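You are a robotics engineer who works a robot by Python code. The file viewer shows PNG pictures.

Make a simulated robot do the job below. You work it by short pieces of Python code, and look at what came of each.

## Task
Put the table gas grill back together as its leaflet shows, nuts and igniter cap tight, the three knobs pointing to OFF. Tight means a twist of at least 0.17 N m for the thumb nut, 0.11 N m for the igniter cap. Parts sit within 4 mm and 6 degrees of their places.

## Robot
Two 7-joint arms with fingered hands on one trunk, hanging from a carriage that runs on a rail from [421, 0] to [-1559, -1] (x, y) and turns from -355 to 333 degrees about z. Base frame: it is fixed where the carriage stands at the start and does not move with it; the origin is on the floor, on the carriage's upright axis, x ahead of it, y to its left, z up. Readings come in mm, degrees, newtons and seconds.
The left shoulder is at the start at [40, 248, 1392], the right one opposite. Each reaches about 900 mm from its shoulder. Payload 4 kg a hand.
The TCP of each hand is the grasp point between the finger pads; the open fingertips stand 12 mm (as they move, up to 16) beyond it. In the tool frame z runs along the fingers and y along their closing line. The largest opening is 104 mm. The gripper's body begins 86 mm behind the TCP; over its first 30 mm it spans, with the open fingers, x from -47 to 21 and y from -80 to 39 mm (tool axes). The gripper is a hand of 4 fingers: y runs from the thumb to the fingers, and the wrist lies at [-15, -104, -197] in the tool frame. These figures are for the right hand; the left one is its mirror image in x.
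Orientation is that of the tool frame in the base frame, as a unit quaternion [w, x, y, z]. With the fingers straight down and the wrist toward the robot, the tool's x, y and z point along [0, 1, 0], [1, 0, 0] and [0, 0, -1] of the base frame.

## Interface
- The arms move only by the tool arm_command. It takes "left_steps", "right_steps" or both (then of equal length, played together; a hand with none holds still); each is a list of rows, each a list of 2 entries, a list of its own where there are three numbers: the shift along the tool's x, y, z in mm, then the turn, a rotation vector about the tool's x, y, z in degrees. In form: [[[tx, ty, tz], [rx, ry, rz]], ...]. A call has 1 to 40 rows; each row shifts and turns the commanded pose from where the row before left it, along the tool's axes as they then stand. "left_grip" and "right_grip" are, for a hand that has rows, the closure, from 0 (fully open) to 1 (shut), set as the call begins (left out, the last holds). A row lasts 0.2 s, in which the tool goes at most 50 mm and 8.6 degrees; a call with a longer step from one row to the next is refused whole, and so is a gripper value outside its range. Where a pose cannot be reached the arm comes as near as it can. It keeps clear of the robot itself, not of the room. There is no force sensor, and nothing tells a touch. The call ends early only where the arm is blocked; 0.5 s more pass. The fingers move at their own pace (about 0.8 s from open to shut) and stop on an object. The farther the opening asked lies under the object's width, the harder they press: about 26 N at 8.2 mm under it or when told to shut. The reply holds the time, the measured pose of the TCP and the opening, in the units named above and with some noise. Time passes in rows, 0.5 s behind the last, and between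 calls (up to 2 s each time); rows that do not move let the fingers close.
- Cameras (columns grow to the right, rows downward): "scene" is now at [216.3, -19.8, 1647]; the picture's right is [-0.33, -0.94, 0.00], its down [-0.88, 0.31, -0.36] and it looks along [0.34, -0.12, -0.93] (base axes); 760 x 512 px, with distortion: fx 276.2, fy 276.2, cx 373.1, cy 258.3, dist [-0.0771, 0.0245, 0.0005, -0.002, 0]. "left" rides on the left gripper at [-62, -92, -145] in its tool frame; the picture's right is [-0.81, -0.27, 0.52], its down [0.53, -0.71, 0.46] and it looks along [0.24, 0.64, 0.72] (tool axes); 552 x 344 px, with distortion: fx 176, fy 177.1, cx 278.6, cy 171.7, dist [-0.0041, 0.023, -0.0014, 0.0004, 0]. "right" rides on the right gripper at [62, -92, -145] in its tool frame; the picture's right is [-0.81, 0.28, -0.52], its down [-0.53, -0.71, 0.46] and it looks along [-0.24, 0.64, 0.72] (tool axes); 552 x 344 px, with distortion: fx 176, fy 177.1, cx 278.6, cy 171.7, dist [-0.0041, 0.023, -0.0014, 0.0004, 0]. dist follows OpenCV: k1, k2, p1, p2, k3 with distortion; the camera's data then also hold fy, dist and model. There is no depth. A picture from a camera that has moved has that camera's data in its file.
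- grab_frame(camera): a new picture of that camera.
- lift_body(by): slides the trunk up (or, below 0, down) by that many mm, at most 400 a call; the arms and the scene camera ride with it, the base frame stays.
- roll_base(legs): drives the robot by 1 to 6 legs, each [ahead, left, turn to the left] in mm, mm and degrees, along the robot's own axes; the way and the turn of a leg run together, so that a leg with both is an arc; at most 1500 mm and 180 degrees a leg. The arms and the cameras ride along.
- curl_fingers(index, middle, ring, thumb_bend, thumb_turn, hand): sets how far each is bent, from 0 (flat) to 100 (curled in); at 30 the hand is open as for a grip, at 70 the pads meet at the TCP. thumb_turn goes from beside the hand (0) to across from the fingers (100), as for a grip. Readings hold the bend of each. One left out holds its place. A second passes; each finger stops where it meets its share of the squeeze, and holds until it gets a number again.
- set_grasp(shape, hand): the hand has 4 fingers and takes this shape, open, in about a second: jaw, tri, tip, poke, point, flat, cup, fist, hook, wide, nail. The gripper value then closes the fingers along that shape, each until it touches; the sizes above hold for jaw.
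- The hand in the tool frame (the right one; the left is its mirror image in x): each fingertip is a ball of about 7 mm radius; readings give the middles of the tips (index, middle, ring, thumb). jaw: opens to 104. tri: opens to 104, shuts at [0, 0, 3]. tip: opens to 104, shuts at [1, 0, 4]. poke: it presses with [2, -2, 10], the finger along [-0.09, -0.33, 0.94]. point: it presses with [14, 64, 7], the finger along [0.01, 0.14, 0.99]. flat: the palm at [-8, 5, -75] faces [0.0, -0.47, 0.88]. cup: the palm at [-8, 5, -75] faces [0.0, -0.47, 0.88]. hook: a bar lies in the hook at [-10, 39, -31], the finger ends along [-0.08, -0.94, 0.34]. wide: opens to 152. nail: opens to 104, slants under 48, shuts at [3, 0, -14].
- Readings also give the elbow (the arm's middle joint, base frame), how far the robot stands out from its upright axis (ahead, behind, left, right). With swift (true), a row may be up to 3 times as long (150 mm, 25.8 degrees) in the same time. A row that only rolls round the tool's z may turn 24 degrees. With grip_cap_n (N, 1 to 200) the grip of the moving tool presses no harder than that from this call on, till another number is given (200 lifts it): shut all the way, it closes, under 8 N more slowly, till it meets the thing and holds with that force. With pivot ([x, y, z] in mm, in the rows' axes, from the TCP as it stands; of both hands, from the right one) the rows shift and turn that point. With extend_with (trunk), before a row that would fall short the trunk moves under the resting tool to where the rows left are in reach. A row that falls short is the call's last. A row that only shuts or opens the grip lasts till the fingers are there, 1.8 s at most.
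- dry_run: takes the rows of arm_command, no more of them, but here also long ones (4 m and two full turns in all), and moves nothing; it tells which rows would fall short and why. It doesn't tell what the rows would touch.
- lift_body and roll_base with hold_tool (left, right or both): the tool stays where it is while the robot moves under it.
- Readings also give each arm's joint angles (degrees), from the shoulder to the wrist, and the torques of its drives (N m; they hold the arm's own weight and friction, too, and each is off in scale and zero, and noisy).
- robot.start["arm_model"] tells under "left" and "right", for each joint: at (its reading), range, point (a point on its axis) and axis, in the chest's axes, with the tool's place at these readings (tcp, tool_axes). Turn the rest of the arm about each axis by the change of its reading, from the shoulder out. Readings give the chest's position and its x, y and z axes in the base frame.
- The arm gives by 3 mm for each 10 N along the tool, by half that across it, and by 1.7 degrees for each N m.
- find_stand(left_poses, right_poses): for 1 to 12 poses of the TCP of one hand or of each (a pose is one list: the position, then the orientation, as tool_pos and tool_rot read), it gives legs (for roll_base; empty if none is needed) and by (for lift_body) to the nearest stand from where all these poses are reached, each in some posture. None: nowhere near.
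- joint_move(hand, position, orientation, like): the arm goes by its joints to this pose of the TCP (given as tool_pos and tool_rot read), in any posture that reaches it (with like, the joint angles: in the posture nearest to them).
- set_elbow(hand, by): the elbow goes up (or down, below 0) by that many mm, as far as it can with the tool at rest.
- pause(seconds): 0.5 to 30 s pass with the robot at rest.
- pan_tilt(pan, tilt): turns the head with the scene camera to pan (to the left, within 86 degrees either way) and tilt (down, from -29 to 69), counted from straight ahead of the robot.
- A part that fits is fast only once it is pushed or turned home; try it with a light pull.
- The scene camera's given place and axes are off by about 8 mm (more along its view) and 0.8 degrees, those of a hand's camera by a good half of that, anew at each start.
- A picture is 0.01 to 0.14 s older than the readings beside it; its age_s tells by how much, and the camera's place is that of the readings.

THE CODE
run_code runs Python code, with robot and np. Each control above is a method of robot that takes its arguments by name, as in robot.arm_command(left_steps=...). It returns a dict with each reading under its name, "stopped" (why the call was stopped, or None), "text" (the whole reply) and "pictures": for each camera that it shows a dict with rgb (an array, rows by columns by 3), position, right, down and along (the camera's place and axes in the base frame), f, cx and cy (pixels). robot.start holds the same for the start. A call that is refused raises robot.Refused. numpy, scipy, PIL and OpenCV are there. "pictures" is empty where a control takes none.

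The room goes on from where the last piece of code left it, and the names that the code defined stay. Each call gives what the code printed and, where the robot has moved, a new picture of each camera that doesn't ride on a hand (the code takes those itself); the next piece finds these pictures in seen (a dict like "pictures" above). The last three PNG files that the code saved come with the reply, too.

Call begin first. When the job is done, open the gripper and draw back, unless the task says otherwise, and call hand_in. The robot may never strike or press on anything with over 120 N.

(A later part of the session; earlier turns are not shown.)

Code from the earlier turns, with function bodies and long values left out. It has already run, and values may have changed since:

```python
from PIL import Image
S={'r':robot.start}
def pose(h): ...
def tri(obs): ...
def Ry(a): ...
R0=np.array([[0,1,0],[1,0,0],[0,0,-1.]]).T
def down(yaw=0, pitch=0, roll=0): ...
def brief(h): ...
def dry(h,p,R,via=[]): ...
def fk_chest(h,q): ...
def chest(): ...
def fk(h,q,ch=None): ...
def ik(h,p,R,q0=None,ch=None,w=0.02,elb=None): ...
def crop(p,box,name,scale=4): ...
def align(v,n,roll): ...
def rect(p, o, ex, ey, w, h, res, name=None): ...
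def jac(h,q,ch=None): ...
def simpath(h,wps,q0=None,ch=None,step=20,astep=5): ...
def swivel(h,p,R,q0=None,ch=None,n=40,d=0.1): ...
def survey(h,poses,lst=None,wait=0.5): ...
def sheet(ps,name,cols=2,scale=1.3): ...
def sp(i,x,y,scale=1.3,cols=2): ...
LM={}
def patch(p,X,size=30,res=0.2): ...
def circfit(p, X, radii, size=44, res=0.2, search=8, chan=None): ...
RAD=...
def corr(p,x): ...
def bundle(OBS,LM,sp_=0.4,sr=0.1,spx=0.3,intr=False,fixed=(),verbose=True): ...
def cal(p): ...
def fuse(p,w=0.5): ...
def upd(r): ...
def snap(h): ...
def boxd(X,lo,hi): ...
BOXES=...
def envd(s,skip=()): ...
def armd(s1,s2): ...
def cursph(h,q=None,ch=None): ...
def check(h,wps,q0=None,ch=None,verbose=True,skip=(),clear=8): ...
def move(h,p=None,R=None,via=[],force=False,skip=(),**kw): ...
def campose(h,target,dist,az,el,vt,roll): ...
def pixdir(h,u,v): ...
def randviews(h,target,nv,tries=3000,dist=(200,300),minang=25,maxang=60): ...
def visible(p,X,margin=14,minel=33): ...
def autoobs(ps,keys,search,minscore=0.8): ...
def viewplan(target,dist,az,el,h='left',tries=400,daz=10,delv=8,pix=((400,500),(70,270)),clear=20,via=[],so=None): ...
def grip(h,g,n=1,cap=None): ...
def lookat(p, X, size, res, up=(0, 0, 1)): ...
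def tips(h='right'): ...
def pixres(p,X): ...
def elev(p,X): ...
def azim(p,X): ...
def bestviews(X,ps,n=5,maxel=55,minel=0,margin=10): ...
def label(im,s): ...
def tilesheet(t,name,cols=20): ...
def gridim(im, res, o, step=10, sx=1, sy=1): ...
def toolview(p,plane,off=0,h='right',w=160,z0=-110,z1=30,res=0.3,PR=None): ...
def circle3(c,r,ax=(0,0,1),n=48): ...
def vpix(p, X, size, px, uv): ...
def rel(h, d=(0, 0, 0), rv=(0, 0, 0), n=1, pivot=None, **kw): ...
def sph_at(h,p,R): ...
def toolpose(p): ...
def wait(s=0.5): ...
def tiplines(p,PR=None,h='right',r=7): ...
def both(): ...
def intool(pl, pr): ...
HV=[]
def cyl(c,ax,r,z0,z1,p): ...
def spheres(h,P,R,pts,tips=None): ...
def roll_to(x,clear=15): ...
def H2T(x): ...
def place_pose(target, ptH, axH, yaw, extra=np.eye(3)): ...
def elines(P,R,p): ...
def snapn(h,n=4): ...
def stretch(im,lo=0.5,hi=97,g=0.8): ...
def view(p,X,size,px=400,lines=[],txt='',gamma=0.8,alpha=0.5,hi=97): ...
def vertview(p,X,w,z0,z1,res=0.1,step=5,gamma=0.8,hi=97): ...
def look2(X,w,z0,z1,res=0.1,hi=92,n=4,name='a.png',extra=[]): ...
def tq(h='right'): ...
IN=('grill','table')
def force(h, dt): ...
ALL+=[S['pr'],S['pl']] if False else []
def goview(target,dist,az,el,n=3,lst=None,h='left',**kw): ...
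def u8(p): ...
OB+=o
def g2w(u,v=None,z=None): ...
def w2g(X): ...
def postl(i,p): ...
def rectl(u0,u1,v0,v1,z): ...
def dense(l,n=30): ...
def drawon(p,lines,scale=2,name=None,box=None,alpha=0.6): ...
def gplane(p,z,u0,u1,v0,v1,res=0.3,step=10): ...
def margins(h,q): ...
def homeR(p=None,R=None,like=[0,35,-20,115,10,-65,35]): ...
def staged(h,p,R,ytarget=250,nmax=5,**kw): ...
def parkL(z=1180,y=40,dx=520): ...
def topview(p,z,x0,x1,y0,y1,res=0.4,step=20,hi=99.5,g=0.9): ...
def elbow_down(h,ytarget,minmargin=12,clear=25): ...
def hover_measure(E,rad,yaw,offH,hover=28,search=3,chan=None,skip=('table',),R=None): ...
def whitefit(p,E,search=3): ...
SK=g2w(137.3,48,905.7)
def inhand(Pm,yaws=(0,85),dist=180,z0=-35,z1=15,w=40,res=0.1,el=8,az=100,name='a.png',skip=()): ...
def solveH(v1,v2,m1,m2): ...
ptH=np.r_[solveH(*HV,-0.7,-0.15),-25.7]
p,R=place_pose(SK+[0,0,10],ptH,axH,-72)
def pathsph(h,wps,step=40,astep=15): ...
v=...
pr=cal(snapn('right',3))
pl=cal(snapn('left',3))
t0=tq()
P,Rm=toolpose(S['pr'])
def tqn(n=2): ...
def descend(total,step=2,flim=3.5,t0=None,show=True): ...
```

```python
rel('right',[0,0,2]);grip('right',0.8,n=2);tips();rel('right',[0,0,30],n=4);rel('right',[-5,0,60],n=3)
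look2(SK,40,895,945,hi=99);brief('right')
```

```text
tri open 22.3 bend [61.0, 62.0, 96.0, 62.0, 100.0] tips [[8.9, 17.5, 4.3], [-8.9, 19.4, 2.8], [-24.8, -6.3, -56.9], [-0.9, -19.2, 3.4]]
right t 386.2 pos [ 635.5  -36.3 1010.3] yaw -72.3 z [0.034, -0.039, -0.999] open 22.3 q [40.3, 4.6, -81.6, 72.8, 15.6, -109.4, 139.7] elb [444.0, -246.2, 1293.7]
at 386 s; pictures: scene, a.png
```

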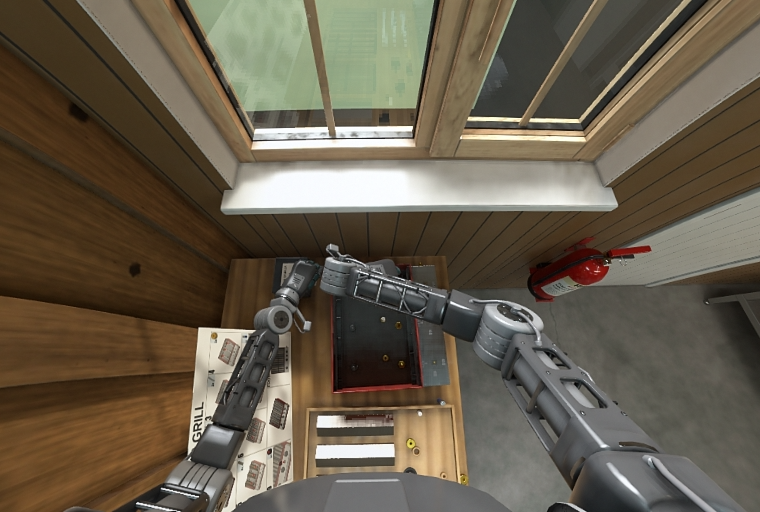

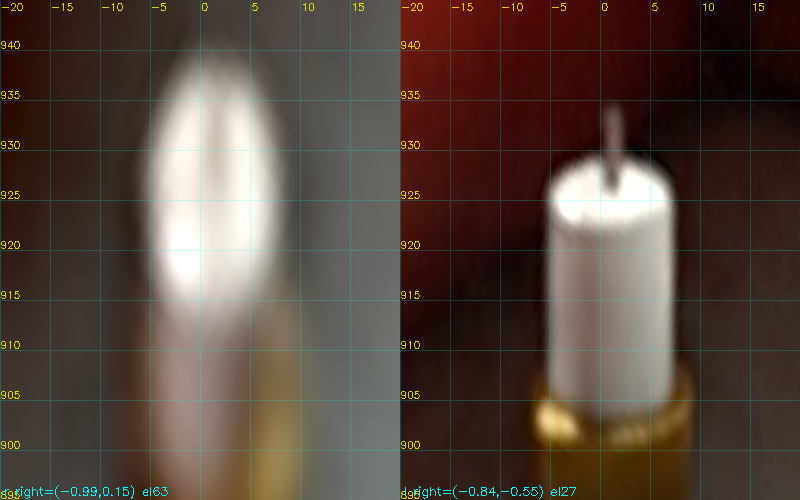

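```python
move('right',[620,-200,1050],down(0),skip=('grill',),via=[([625,-70,1025],down(-55))])
staged('left',np.array([660,150,1120.]),down(-30,20));elbow_down('left',280)
roll_to(-110);grip('right',0.76,n=2)
move('right',[300,-230,1060],down(50));elbow_down('right',400)
E=LM['e1'].copy();E[2]=896.5
d,pr,En=hover_measure(E,[(6,-1)],88,[-2.0,0,-2],skip=('table',))
En,s=whitefit(pr,E);print(En-E,s);brief('right')
Image.fromarray(view(pr,En,70,400,[circle3(En,6)]+tiplines(pr,toolpose(pr)),hi=99.9)).save('a.png')
```

```text
right t 388.9 pos [ 621.2 -199.3 1050.6] yaw 0.2 z [0.006, 0.0, -1.0] open 22.3 q [52.0, 56.1, -98.4, 116.0, 9.0, -59.1, 89.8] elb [385.6, -502.4, 1409.6]
left t 390.5 pos [ 662.6  148.3 1120.1] yaw -30.3 z [0.294, -0.172, -0.94] open 0.0 q [-13.8, 14.3, -8.0, 118.5, 30.3, -47.9, -21.3] elb [187.5, 325.0, 1224.8]
chest [-111.6, 0.1, 1539.8]
right t 396.1 pos [ 298.5 -231.2 1060.9] yaw 50.1 z [0.003, 0.003, -1.0] open 25.0 q [81.8, 63.4, -129.2, 112.0, 41.2, -13.9, 29.8] elb [85.1, -527.4, 1495.2]
right elbow [5.9, -536.9, 1404.2] planned [   4.4 -535.1 1404.7]
seen [-0.1 -0.1  0. ] score 2.8 todo [ -0.3   0.  -29.4]
[-0.4 -0.6  0. ] 2.5265903856227556
right t 401.6 pos [ 251.3 -146.   924.1] yaw 87.8 z [-0.002, 0.002, -1.0] open 24.7 q [28.2, 43.8, -74.8, 85.7, 86.6, -36.3, -68.3] elb [50.8, -454.1, 1322.0]
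at 402 s; pictures: scene, a.png
```

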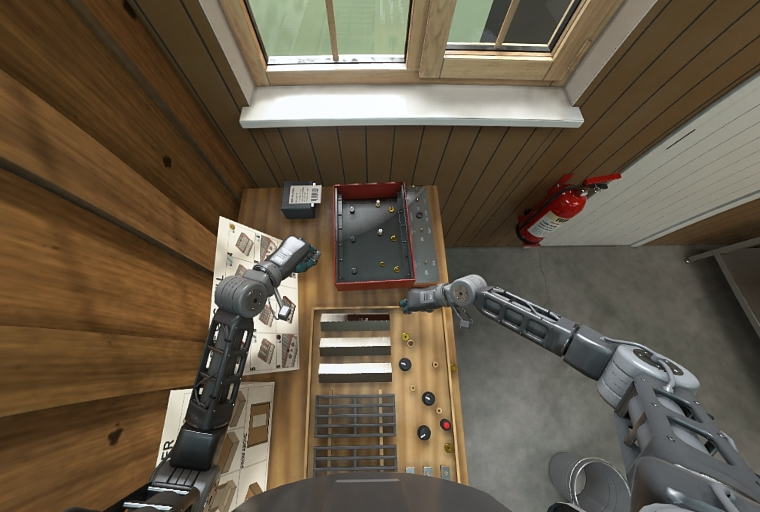

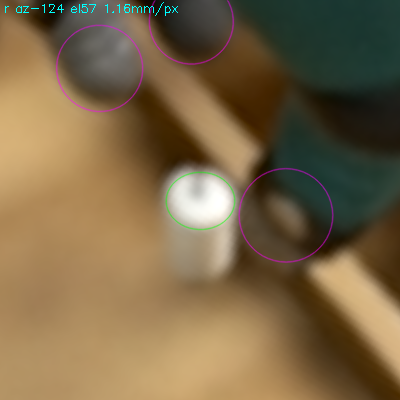

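```python
t0=tqn(2);rel('right',[d[0],d[1],0]);rel('right',[0,0,d[2]],n=4);wait();print(force('right',tq()-t0))
pr=cal(snapn('right',3));P,R=toolpose(pr);En,s=circfit(pr,E,[(6,-1)],search=3);hh=R0@R.T@(En-P);print(En-E,'in H',hh);tips()
T=[view(pr,En,60,300,[circle3(En,6)]+tiplines(pr,toolpose(pr)),hi=99.9)]
err=hh[:2]-[2.2,0]
assert np.linalg.norm(err)<2
if np.linalg.norm(err)>0.6: rel('right',R@H2T(np.r_[err,0]))
grip('right',1,cap=4);wait();tips();grip('right',1,n=2,cap=5.5)
rel('right',[0,0,40],n=5);tips()
pr=cal(snapn('right',2));T.append(view(pr,pose('right')[0],60,300,hi=99));tilesheet(T,'a.png')
```

```text
[-1.3  0.1  4.9]
[-0.8 -0.8  0. ] in H [-0.   0.1  1.8]
tri open 25.0 bend [61.0, 62.0, 95.0, 60.0, 100.0] tips [[9.3, 18.7, 3.7], [-9.0, 18.3, 2.5], [-24.6, -6.4, -55.7], [-0.3, -21.2, 3.1]]
Traceback (most recent call last):
  File "code76", line 6, in <module>
    assert np.linalg.norm(err)<2
           ^^^^^^^^^^^^^^^^^^^^^
AssertionError
at 404 s; pictures: scene
```

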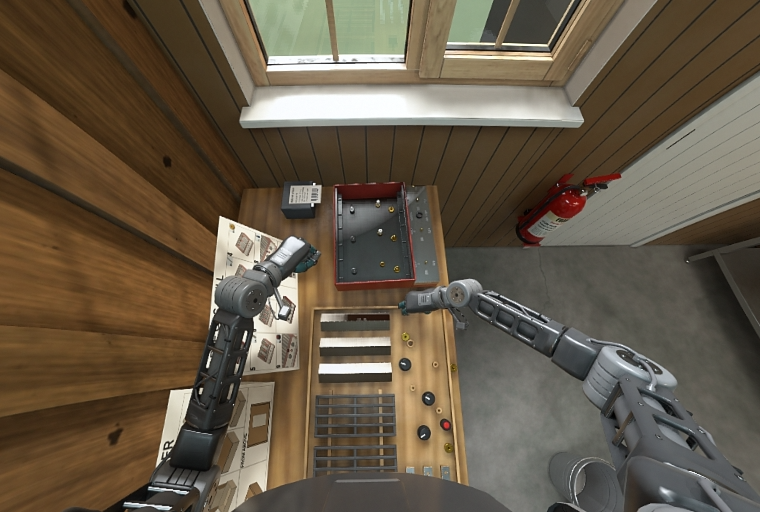

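```python
rel('right',[0,0,5]);rel('right',[0,0,-2]);wait();print(force('right',tq()-t0))
pr=cal(snapn('right',3));P,R=toolpose(pr);En,s=circfit(pr,E,[(6,-1)],search=3);hh=R0@R.T@(En-P);print(En-E,'in H',hh);tips()
T.append(view(pr,En,60,300,[circle3(En,6)]+tiplines(pr,toolpose(pr)),hi=99.9));tilesheet(T,'a.png')
```

```text
[ 0.3 -0.1  0.7]
[0.9 0.  0. ] in H [ 1.9  0.4 -0.5]
tri open 25.5 bend [61.0, 61.0, 95.0, 60.0, 100.0] tips [[9.3, 18.7, 3.7], [-8.4, 19.1, 4.2], [-24.6, -6.4, -55.7], [-0.3, -21.2, 3.1]]
at 406 s; pictures: scene, a.png
```

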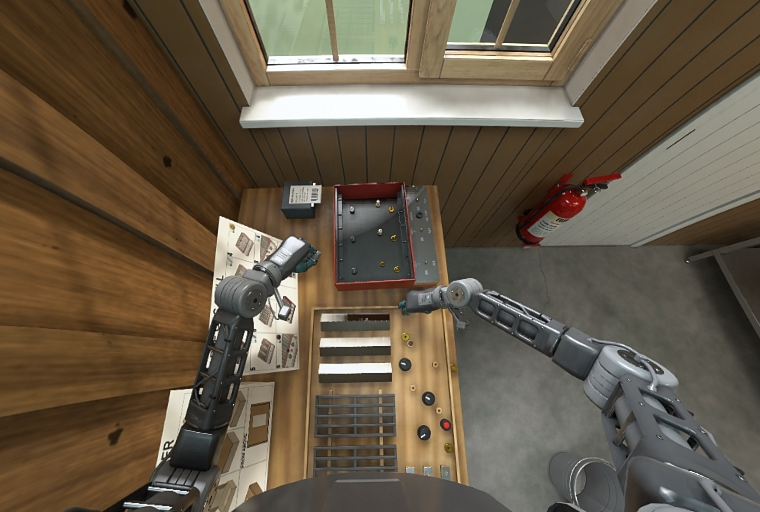

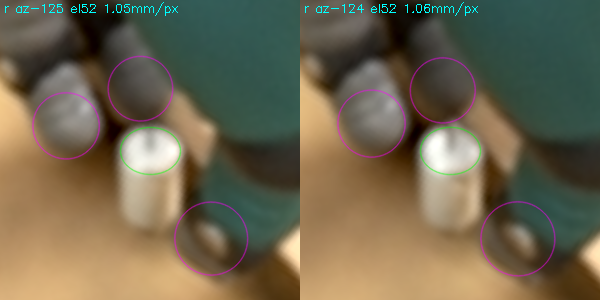

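```python
rel('right',[0,0,-0.8]);grip('right',1,cap=4);wait();tips();grip('right',1,n=2,cap=5.5)
rel('right',[0,0,40],n=5);tips()
pr=cal(snapn('right',2));Image.fromarray(view(pr,pose('right')[0],60,300,hi=99)).save('b.png')
move('right',[330,-170,1050],down(85),skip=('table',),via=[([255,-150,1030],None)])
inhand([350,-160,1060],yaws=(85,5));tips()
```

```text
tri open 1.3 bend [67.0, 70.0, 98.0, 69.0, 100.0] tips [[10.3, 8.5, 5.1], [-8.4, 7.1, 4.3], [-25.3, -6.0, -59.5], [-0.7, -11.1, 2.9]]
tri open 1.4 bend [68.0, 70.0, 100.0, 68.0, 100.0] tips [[9.8, 8.0, 4.6], [-8.4, 7.1, 4.3], [-25.3, -6.1, -65.1], [0.2, -10.2, 2.4]]
right t 412.5 pos [ 330.9 -171.  1049.5] yaw 85.1 z [0.0, 0.002, -1.0] open 0.0 q [39.8, 50.7, -70.1, 94.5, 90.4, -48.0, -59.2] elb [76.2, -483.3, 1370.0]
tri open 0.6 bend [68.0, 70.0, 100.0, 70.0, 100.0] tips [[10.2, 7.8, 4.5], [-9.1, 7.1, 3.9], [-25.0, -3.8, -64.5], [0.8, -9.9, 2.8]]
at 420 s; pictures: scene, b.png, a.png
```

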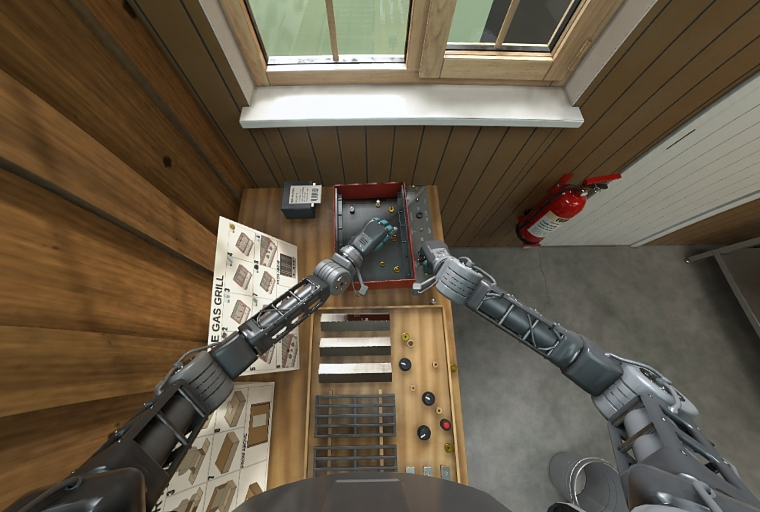

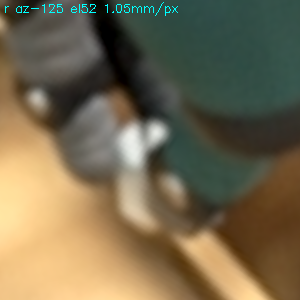

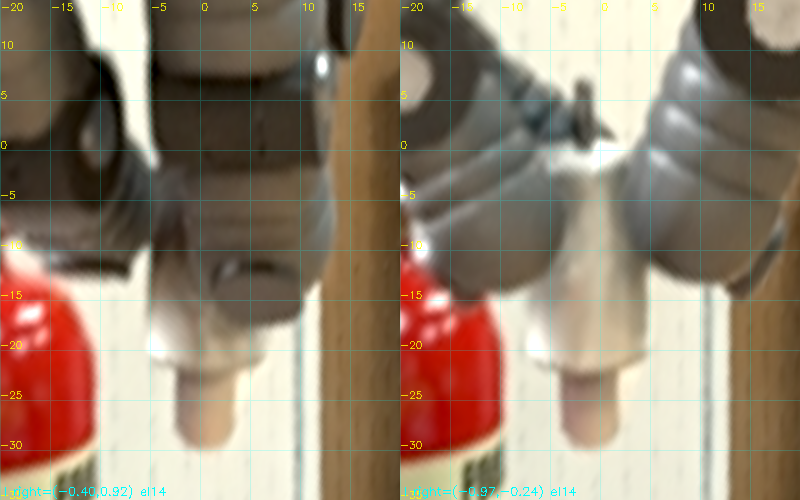

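```python
ptH=np.r_[solveH(*HV,0.4,-1.1),-29.4];axH=np.r_[solveH(*HV,0,-0.02),1];print(ptH,axH*100)
SK=g2w(-95.5,48,905.9)
p,R=place_pose(SK+[0,0,10],ptH,axH,10);print(p)
wps=[(p+[0,-10,100],R),(p+[0,0,-20],R)];so=pathsph('right',wps)
v=viewplan(SK+[0,0,8],190,75,42,pix=((420,470),(100,240)),daz=25,delv=8,clear=15,tries=3000,so=so)
move('left',*v,step=25,astep=6)
move('right',p+[0,-10,100],R);move('right',p,R,skip=IN,step=15)
look2(SK,40,895,950,hi=97,n=5);tips()
P,Rm=toolpose(S['pr']);print(P+Rm@H2T(ptH)-SK)
```

```text
[  0.9   0.8 -29.4] [  1.9   0.8 100. ]
[408.8 -47.8 945.3]
left t 421.9 pos [ 524.9  -38.6 1006.4] yaw -80.2 z [0.429, -0.42, -0.8] open 0.0 q [55.4, 3.4, -112.3, 26.1, 31.0, 36.9, 26.9] elb [188.2, 237.8, 1346.3]
right t 423.2 pos [ 410.8  -59.3 1044.2] yaw 10.1 z [0.021, 0.006, -1.0] open 0.6 q [27.8, 24.9, -59.4, 93.4, 7.4, -61.4, 51.2] elb [82.0, -360.0, 1276.6]
right t 425.0 pos [405.8 -45.8 944.9] yaw 10.1 z [0.024, 0.014, -1.0] open 0.6 q [25.1, 17.9, -61.9, 75.2, 0.1, -47.4, 55.3] elb [69.6, -323.5, 1255.8]
tri open 0.6 bend [68.0, 70.0, 100.0, 70.0, 100.0] tips [[10.2, 7.8, 4.5], [-9.1, 7.1, 3.9], [-25.0, -3.8, -64.5], [0.8, -9.9, 2.8]]
[-2.9  2.1 10.8]
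at 426 s; pictures: scene, a.png
```

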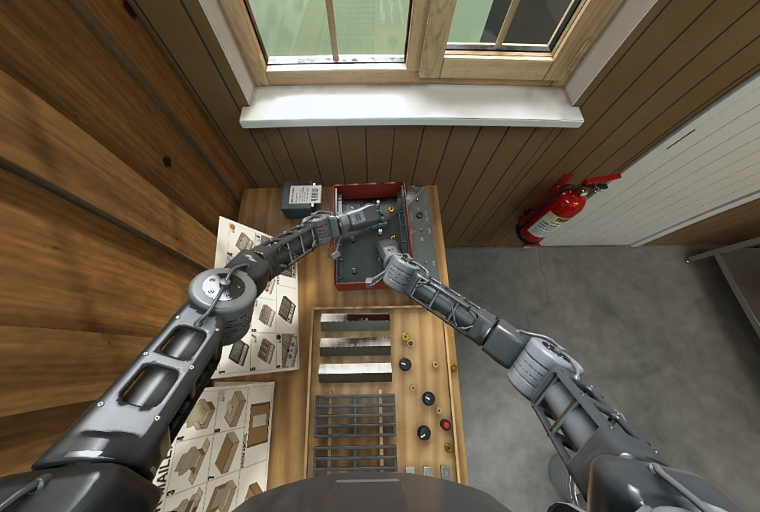

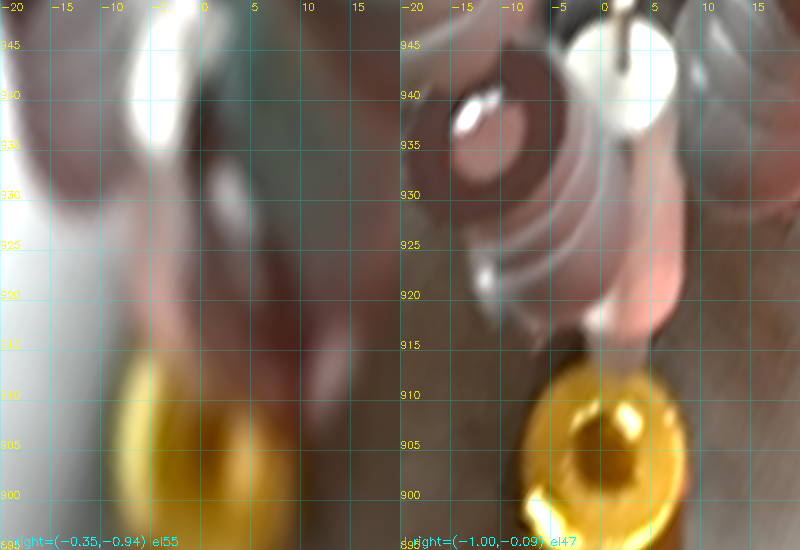

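```python
rel('right',[1.7,-2.3,-2],n=2)
T=look2(SK,40,895,950,hi=97,n=4)
```

```text
at 427 s; pictures: scene, a.png
```

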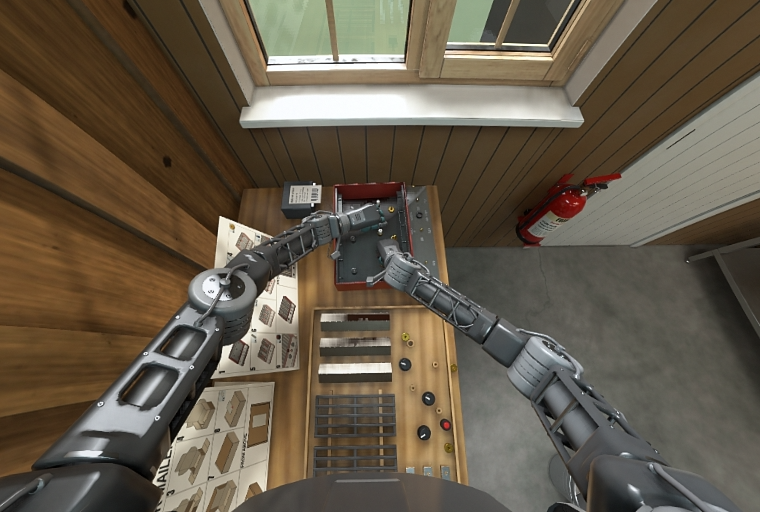

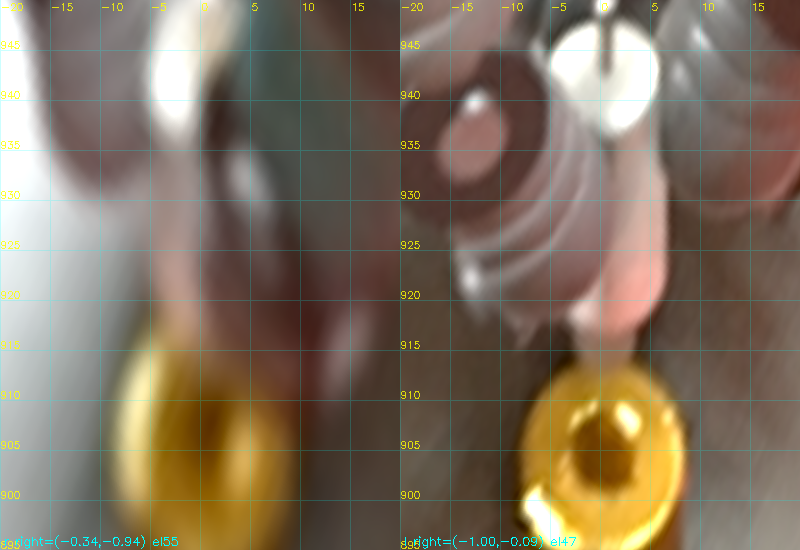

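```python
rel('right',[0,0,-4]);dn,F=descend(18,2,3.0);tips()
assert pose('right')[0][2]<928
rel('right',[0,0,1.5]);grip('right',0.78,n=2);rel('right',[0,0,30],n=4);rel('right',[-10,-10,55],n=3)
look2(SK,40,895,945,hi=99);brief('right')
```

```text
2:z936.8 F[-0.2 -0.5  0.4] | 4:z935.3 F[ 0.  -0.5 -0.1] | 6:z933.8 F[-0.  -0.3  0.4] | 8:z931.8 F[-0.1 -0.1  0.1] | 10:z929.6 F[-0.4 -0.5  1. ] | 12:z928.4 F[-0.4 -0.5  0.9] | 14:z925.2 F[ 0.9  0.6 -1.4] | 16:z926.1 F[-0.   0.1  1.9] | 18:z925.9 F[-2.  -1.7  5.6]
tri open 2.0 bend [69.0, 70.0, 100.0, 69.0, 100.0] tips [[7.8, 7.9, 3.6], [-8.9, 6.6, 2.9], [-25.0, -3.8, -64.5], [0.8, -11.5, 2.6]]
right t 437.3 pos [ 400.1  -58.7 1008.3] yaw 10.1 z [0.012, 0.014, -1.0] open 20.6 q [25.3, 24.0, -60.1, 89.5, 5.0, -56.7, 52.6] elb [69.3, -357.2, 1267.1]
at 437 s; pictures: scene, a.png
```

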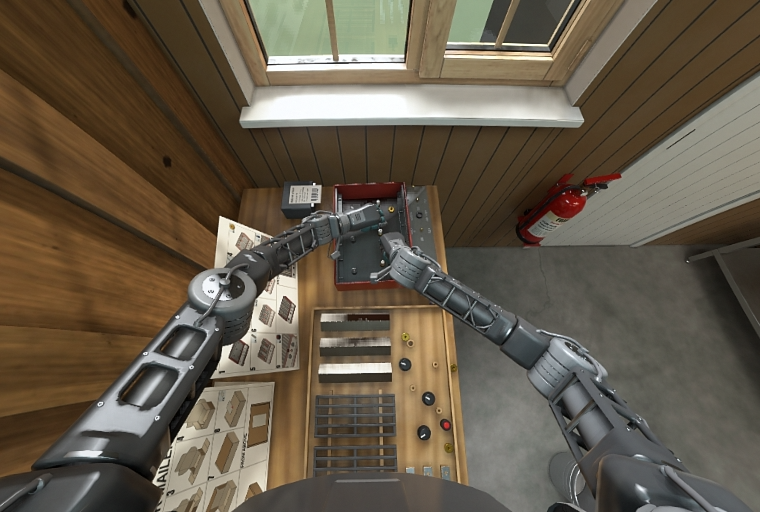

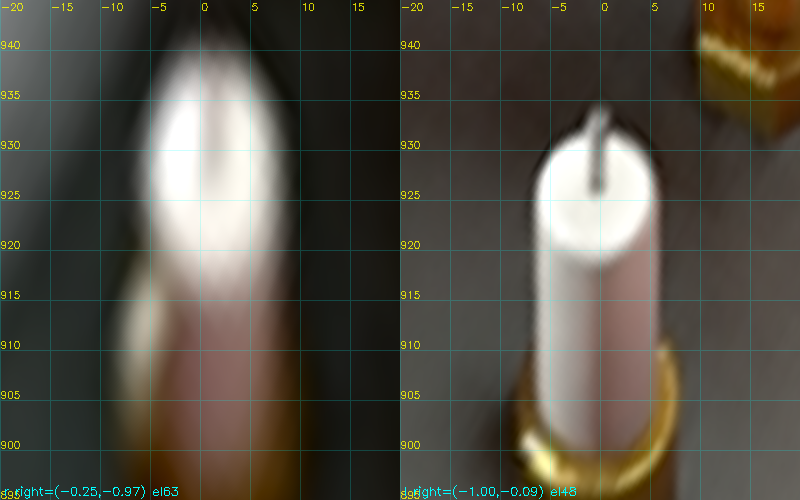

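```python
move('right',[370,-280,1100],down(0),via=[([390,-120,1050],None)],skip=('grill',));
parkL(1180,20,540);homeR()
roll_to(-420)
upd(robot.pan_tilt(pan=86,tilt=30));a=snap('scene');upd(robot.pan_tilt(pan=-86,tilt=55));b=snap('scene');upd(robot.pan_tilt(pan=0,tilt=69))
Image.fromarray(np.hstack([a['rgb'],b['rgb']])).save('a.png');brief('left');print(a['position'],b['position'])
```

```text
right t 439.6 pos [ 367.8 -280.  1099.2] yaw 0.2 z [0.007, 0.01, -1.0] open 20.6 q [18.4, 60.6, -48.0, 114.7, 22.4, -55.5, 56.8] elb [-0.0, -520.0, 1374.3]
left t 440.7 pos [ 524.9  -38.8 1088. ] yaw -80.1 z [0.431, -0.417, -0.8] open 0.0 q [65.9, 18.1, -109.8, 56.9, 34.1, 22.1, 22.8] elb [217.1, 319.6, 1400.2]
left t 443.2 pos [ 431.    22.9 1180.9] yaw -35.2 z [0.209, -0.153, -0.966] open 0.0 q [43.3, 37.3, -67.1, 107.1, 24.8, -47.0, 37.9] elb [127.8, 419.0, 1347.3]
left elbow [21.8, 285.2, 1228.8] planned [  14.6  263.8 1225.1]
right t 446.6 pos [ 357.7 -279.5 1100.1] yaw -0.0 z [0.003, 0.003, -1.0] open 20.6 q [-4.3, 39.6, -16.8, 116.4, 17.4, -64.1, 32.1] elb [-64.0, -450.0, 1283.8]
chest [-417.5, -0.9, 1538.7]
left t 456.0 pos [ 124.6   19.6 1180.4] yaw -35.3 z [0.209, -0.155, -0.965] open 0.0 q [11.8, 8.6, -25.7, 107.2, 18.7, -61.9, -5.3] elb [-285.0, 282.9, 1229.5]
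[-250.5   97.2 1850.9] [-253.4  -80.  1811.4]
at 456 s; pictures: scene, a.png
```

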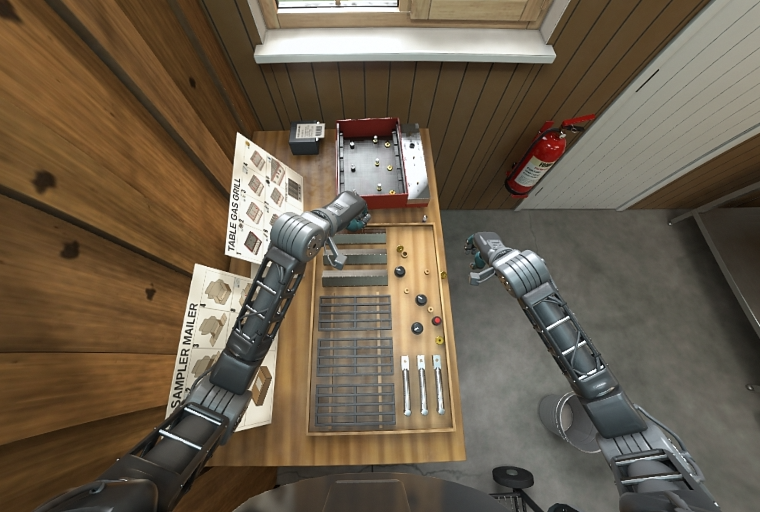

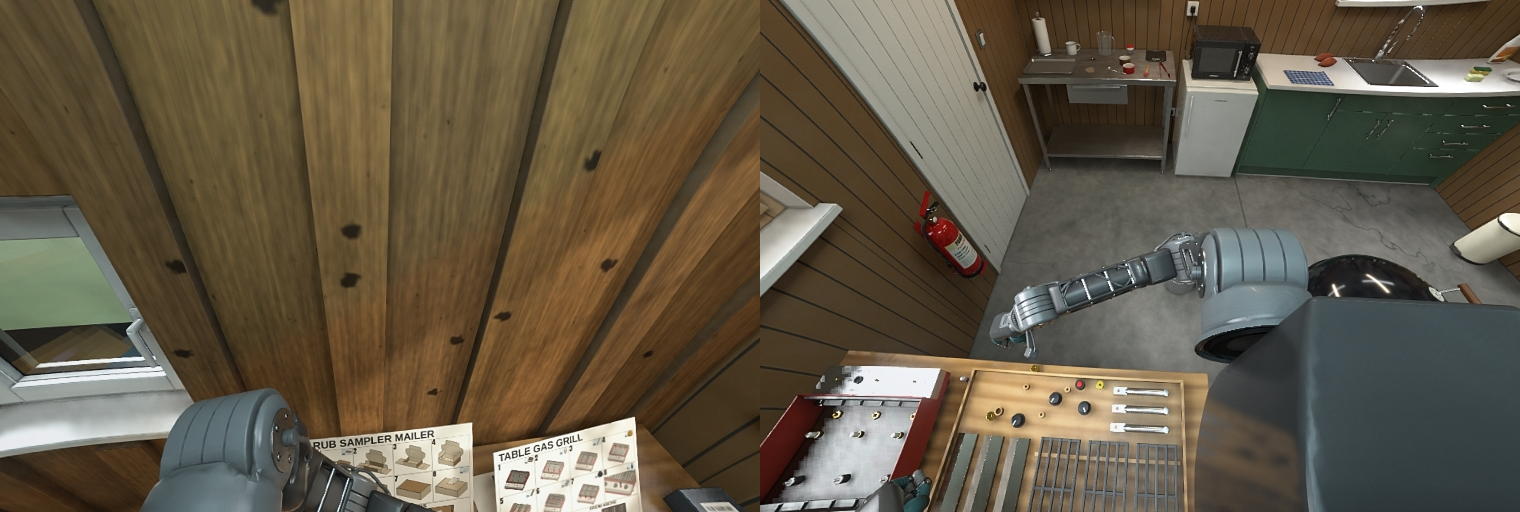

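```python
BOXES['sill2']=([-1600,430,1050],[-600,600,1260]);BOXES['kettle']=([-1400,-950,0],[-650,-280,1100])
roll_to(-650)
BV=[]
def survey(h,poses,lst=None,n=3):
    for p,R in poses:
        if not check(h,[(p,R)],verbose=False): print('skip',p); continue
        r=move(h,p,R,quiet=True)
        if r.get('stopped'): break
        wait();q=snapn(h,n);lst.append(q);ALL.append(q)
survey('right',[([-200,-250,970],down(0,-15)),([-280,-260,970],down(-15,-5)),([-120,-270,970],down(50,-15)),([-150,-130,980],down(80,-20)),([-60,-270,970],down(20,-10)),([-200,-50,990],down(20,-20)),([-60,-20,990],down(30,-20)),([-250,-130,1000],down(10,0))],BV)
def u8(p): q=dict(p);q['rgb']=np.clip(p['rgb'],0,255).astype(np.uint8);return q
sheet([u8(p) for p in BV],'a.png',2,1.3)
```

```text
chest [-647.4, -2.0, 1538.9]
check right BAD margins [ 89.  21.  98.  39. 135.  42. 148.] err 0.0 {'arm': -34} qend [ 43.  -2. -48.  41.  29. -60.   2.]
skip [-60, -20, 990]
at 474 s; pictures: scene, a.png
```

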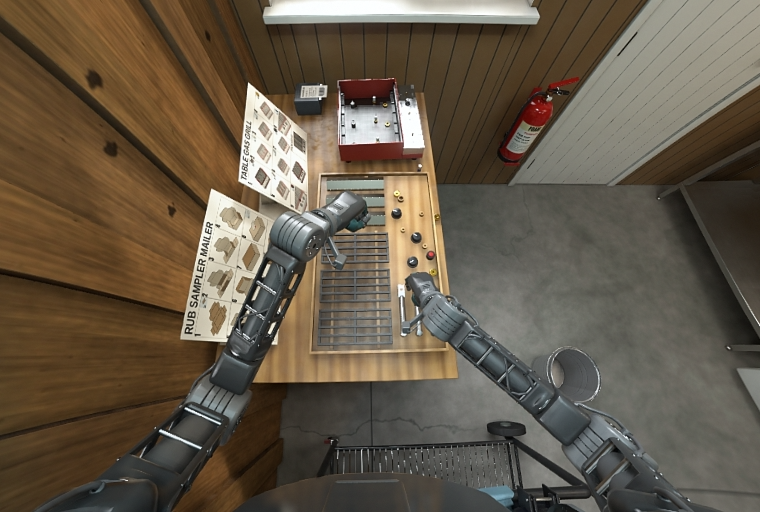

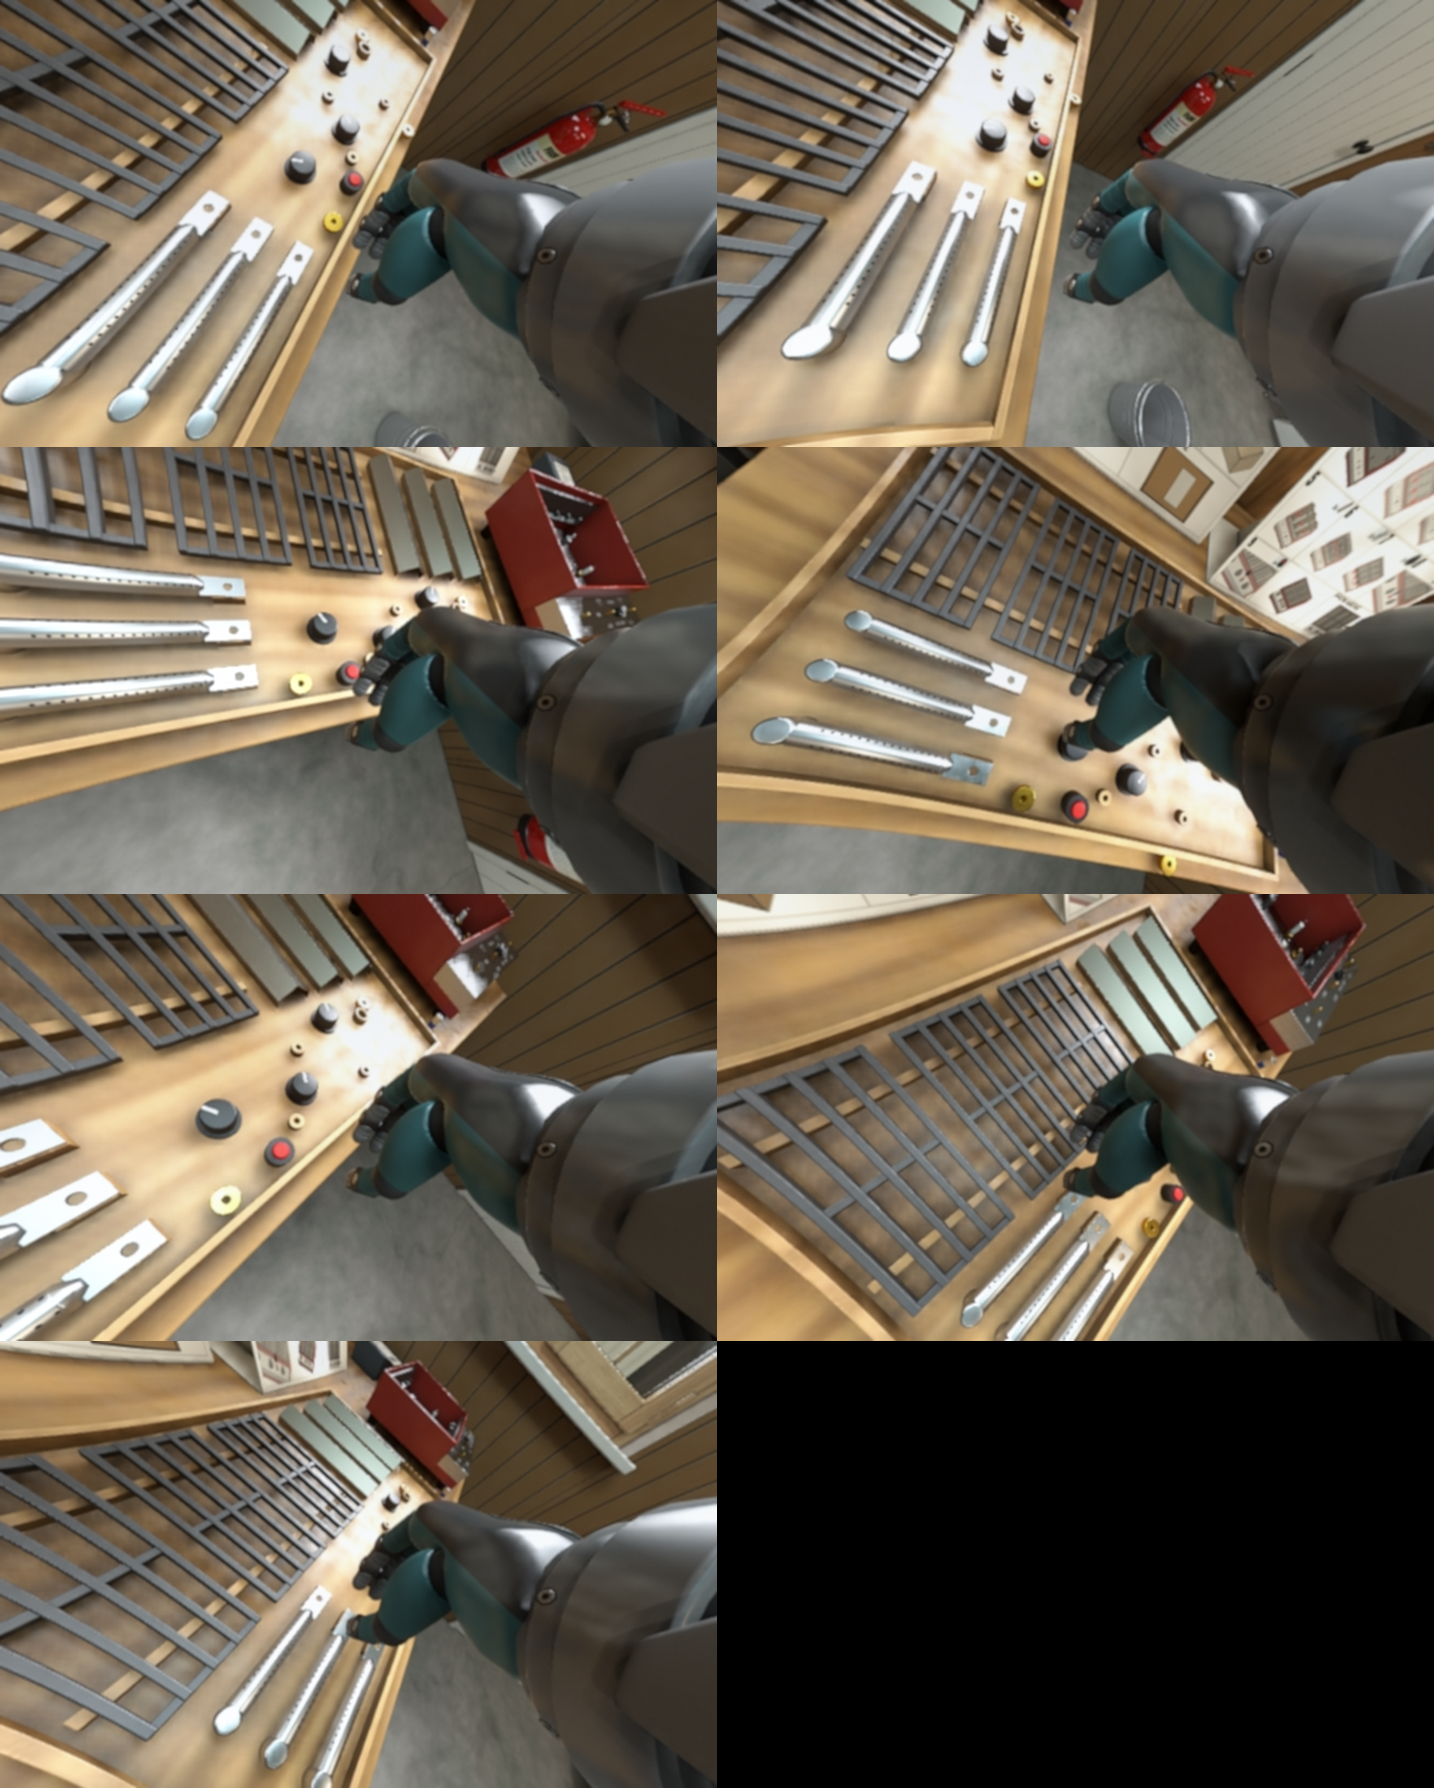

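```python
bp={'h1':{0:(208,208),1:(917,178),2:(227,586),3:(1009,678),4:(1,1138),6:(318,1598)},
'h2':{0:(256,233),1:(968,196),2:(233,630),3:(992,723),4:(76,1198)},
'h3':{0:(297,257),1:(1014,211),2:(239,676),3:(973,771),4:(129,1249),5:(1121,1256)},
'b1':{0:(32,385),1:(807,342),3:(857,620),5:(972,1313),6:(227,1722)},
'b2':{0:(127,405),1:(904,347),3:(820,670),6:(276,1753)},
'b3':{0:(202,423),1:(975,353),3:(772,731)},
'nutC':{0:(333,221),1:(1036,179),2:(301,683),3:(1024,798),4:(226,1199),5:(1151,1226)},
'cap':{0:(355,179),1:(1044,141),2:(352,671),3:(1078,810),4:(281,1150),5:(1178,1194)},
}
for k,d in bp.items():
    X,res=tri([(cal(BV[i]),sp(i,*xy)) for i,xy in d.items()]);LM[k]=X;print(k,X,np.abs(res).max())
for k in('h1','h2','h3'): RAD[k]=[(4.2,1)]
for k in('b1','b2','b3'): RAD[k]=[(10,-1)]
RAD['nutC']=[(2.9,1)]
rows=[np.hstack([stretch(patch(cal(p),LM[k],36,0.24),hi=99.5,g=1) for p in BV]) for k in ['h1','h2','h3','b1','b2','b3']]
Image.fromarray(np.vstack(rows)).save('a.png')
```

```text
h1 [-208.5 -108.7  885.4] 4.5
h2 [-207.5 -159.5  882.8] 0.8
h3 [-207.3 -209.7  884.2] 0.9
b1 [-353.1 -110.   892.6] 1.5
b2 [-352.8 -160.1  894.2] 0.4
b3 [-353.  -210.8  891.7] 0.2
nutC [-146.3 -225.   879.2] 1.0
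cap [ -84.8 -221.4  890.9] 0.8
at 474 s; pictures: a.png
```

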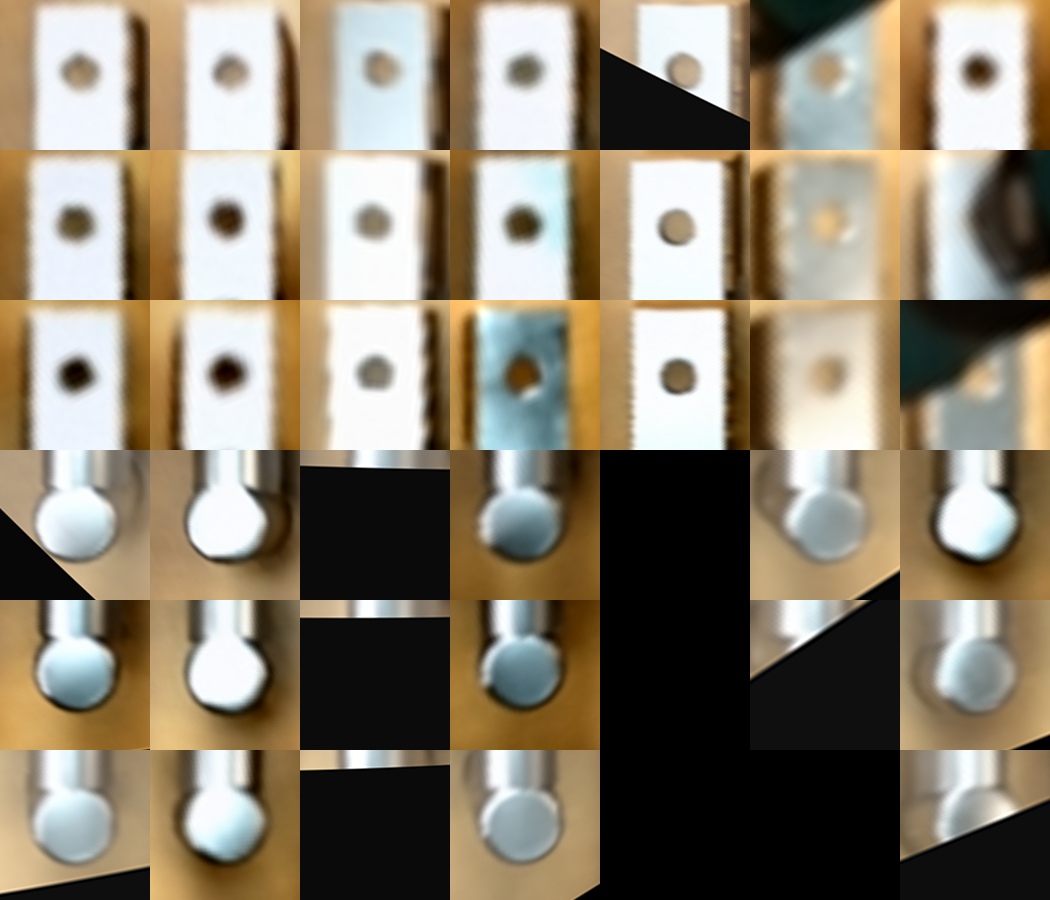

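```python
o,t=autoobs(BV[:5],['h1','h2','h3','b1','b2','b3','nutC'],1.5);o2,t=autoobs(BV,['ringD','ringC'],2)
OB+=o+o2;C,D,L,res=bundle(OB,LM);LM.update({k:L[k] for k in('h1','h2','h3','b1','b2','b3','nutC')});print({k:L[k] for k in('h1','h2','h3','b1','b2','b3','nutC')})
move('right',[-200,-380,1080],down(0))
pl=goview([-280,-109,880],215,100,24,daz=15,delv=3,pix=((420,460),(130,210)),tries=4000,clear=10)
q=cal(pl);print(q['position'])
im=stretch(rect(q,[-180,-109.3,910],[-1,0,0],[0,0,-1],200,55,0.15),hi=99,g=0.8);Image.fromarray(gridim(im,0.15,(-180,910),10,-1,-1)).save('a.png')
```

```text
left [1.4, 3.06, 8.1, 0.12, 0.82, -0.23, 0.0, -0.0, -0.0] sd [0.62, 0.6, 0.49, 0.11, 0.13, 0.1, 0.0, 0.0, 0.0]
right [0.41, 1.59, -7.59, -0.21, -0.29, 0.15, 0.0, -0.0, -0.0] sd [0.45, 0.47, 0.37, 0.08, 0.09, 0.07, 0.0, 0.0, 0.0]
rms px 0.147 pose dev rms [0.14, 0.17, 0.19, 0.04, 0.05, 0.04] cost 67.3
{'h1': array([-207.7, -109.4,  884.1]), 'h2': array([-207.5, -159.7,  884.1]), 'h3': array([-207.4, -209.8,  884.4]), 'b1': array([-351.5, -111.9,  898.1]), 'b2': array([-351.4, -160.6,  898.6]), 'b3': array([-351.6, -210.3,  891.1]), 'nutC': array([-147.2, -224.6,  880.5])}
right t 476.3 pos [-200.8 -378.9 1080.2] yaw -0.0 z [0.007, 0.007, -1.0] open 20.6 q [-7.8, 66.5, -23.0, 112.4, 28.5, -42.7, 45.5] elb [-600.8, -544.0, 1396.2]
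[-304.9   74.8  975.2]
at 482 s; pictures: scene, a.png
```

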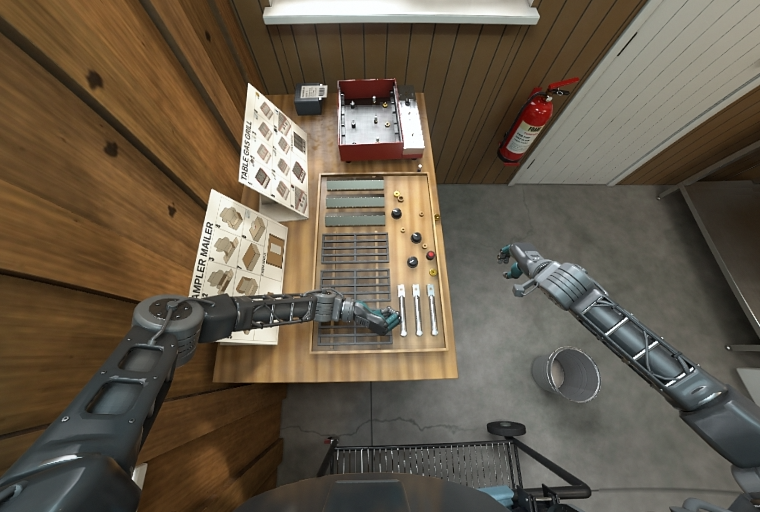

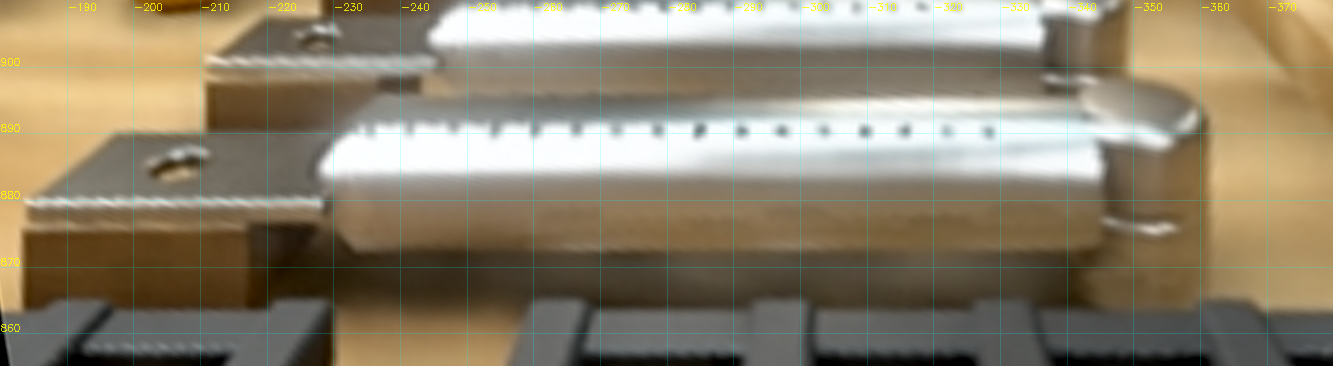

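```python
for k in('b1','b2','b3'): OB=[o for o in OB if o[1]!=k]
for k in('h1','h2','h3'): print(k,LM[k])
LM['b1']=np.array([-352.6,-110.2,893]);LM['b2']=np.array([-352.5,-160.3,893]);LM['b3']=np.array([-352.5,-210.6,893])
T=[topview(cal(BV[i]),884,-370,-180,-260,-90,0.38,10) for i in(0,1,3)]
tilesheet(T,'a.png')
```

```text
h1 [-207.7 -109.4  884.1]
h2 [-207.5 -159.7  884.1]
h3 [-207.4 -209.8  884.4]
at 482 s; pictures: a.png
```

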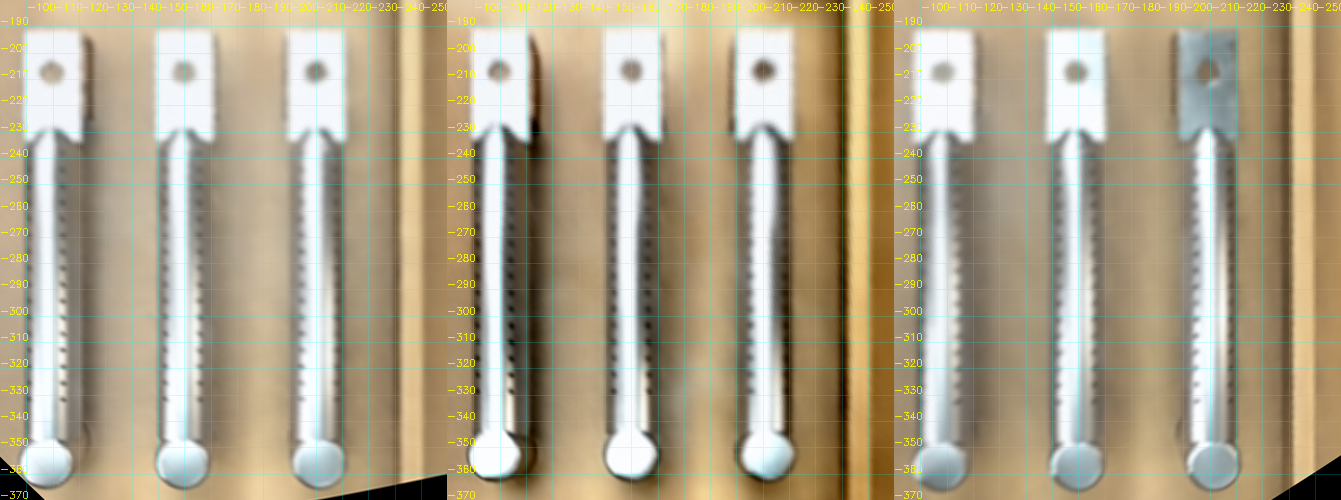

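```python
def parkL2():
    c=chest()[0];P,Ra=pose('left')
    if P[2]<1060: staged('left',np.r_[P[:2],1090],Ra)
    staged('left',np.array([c[0]+520,190,1190.]),down(-10,20));elbow_down('left',290)
parkL2()
B=np.array([-272.5,-109.7,887])
for y in(-109.7,-210):
  for x0 in(-647,-720):
    ch=(np.array([x0,0,1538.]),np.eye(3));p=np.array([B[0],y,B[2]])
    o=simpath('right',[([x0+450,-200,1020],down(-20)),(p+[0,0,70],down(-90)),(p,down(-90))],None,ch)
    print(x0,y,o[-1][0].round(0),o[-1][1],round(o[-1][2],1),np.min([margins('right',x[0]) for x in o],0).round(0),armd(cursph('right',o[-1][0],ch),cursph('left',None,ch)))
```

```text
left t 483.0 pos [-299.1  -93.8 1091. ] yaw -149.2 z [0.413, -0.861, -0.298] open 0.0 q [56.2, 29.6, -115.0, 88.2, 19.4, 39.1, -39.6] elb [-364.7, 380.2, 1362.5]
left elbow [-484.4, 382.9, 1271.4] planned [-489.   383.  1266.3]
left elbow [-579.9, 303.5, 1221.5] planned [-593.3  281.3 1215.2]
Traceback (most recent call last):
  File "code87", line 6, in <module>
    parkL2()
    ~~~~~~^^
  File "code87", line 5, in parkL2
    staged('left',np.array([c[0]+520,190,1190.]),down(-10,20));elbow_down('left',290)
    ~~~~~~^^^^^^^^^^^^^^^^^^^^^^^^^^^^^^^^^^^^^^^^^^^^^^^^^^^^
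  File "code62", line 11, in staged
    raise RuntimeError('staged failed')
RuntimeError: staged failed
at 486 s; pictures: scene
```

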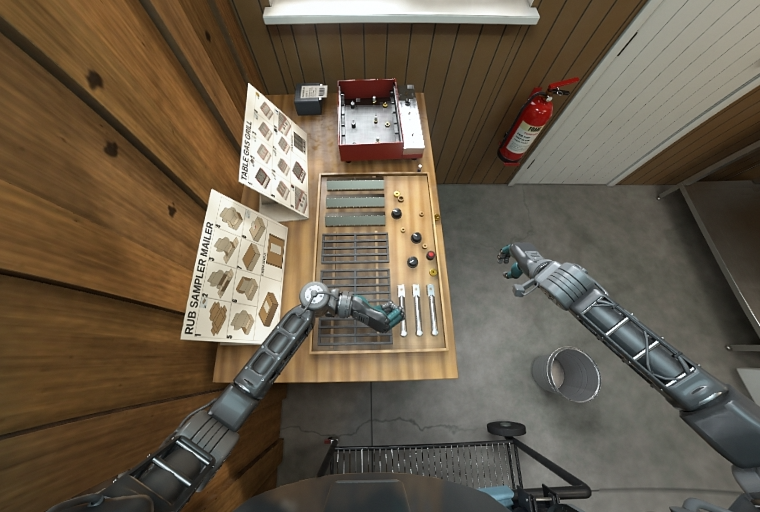

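```python
brief('left');c=chest()[0]
check('left',[(np.array([c[0]+520,190,1190.]),down(-10,20))])
check('left',[(np.array([c[0]+540,-40,1150.]),down(-45,20))])
```

```text
left t 486.2 pos [-299.1  -93.7 1090.6] yaw -149.3 z [0.411, -0.862, -0.295] open 0.0 q [-0.1, 13.3, -33.4, 88.0, -78.9, 66.7, 15.3] elb [-579.9, 303.5, 1221.5]
check left BAD margins [ 45.   7. 116.  20. -10.  50.  18.] err 0.0 {'rub': -1, 'sill2': -10} qend [  -7.  -16.    6.  123. -174.   61.  154.]
check left ok margins [ 63.  16. 114.  42.   6.  51.  23.] err 0.0 {'rub': 31} qend [   7.   -7.  -19.   99. -158.   56.  149.]
at 486 s; pictures: none, as the robot has not moved
```

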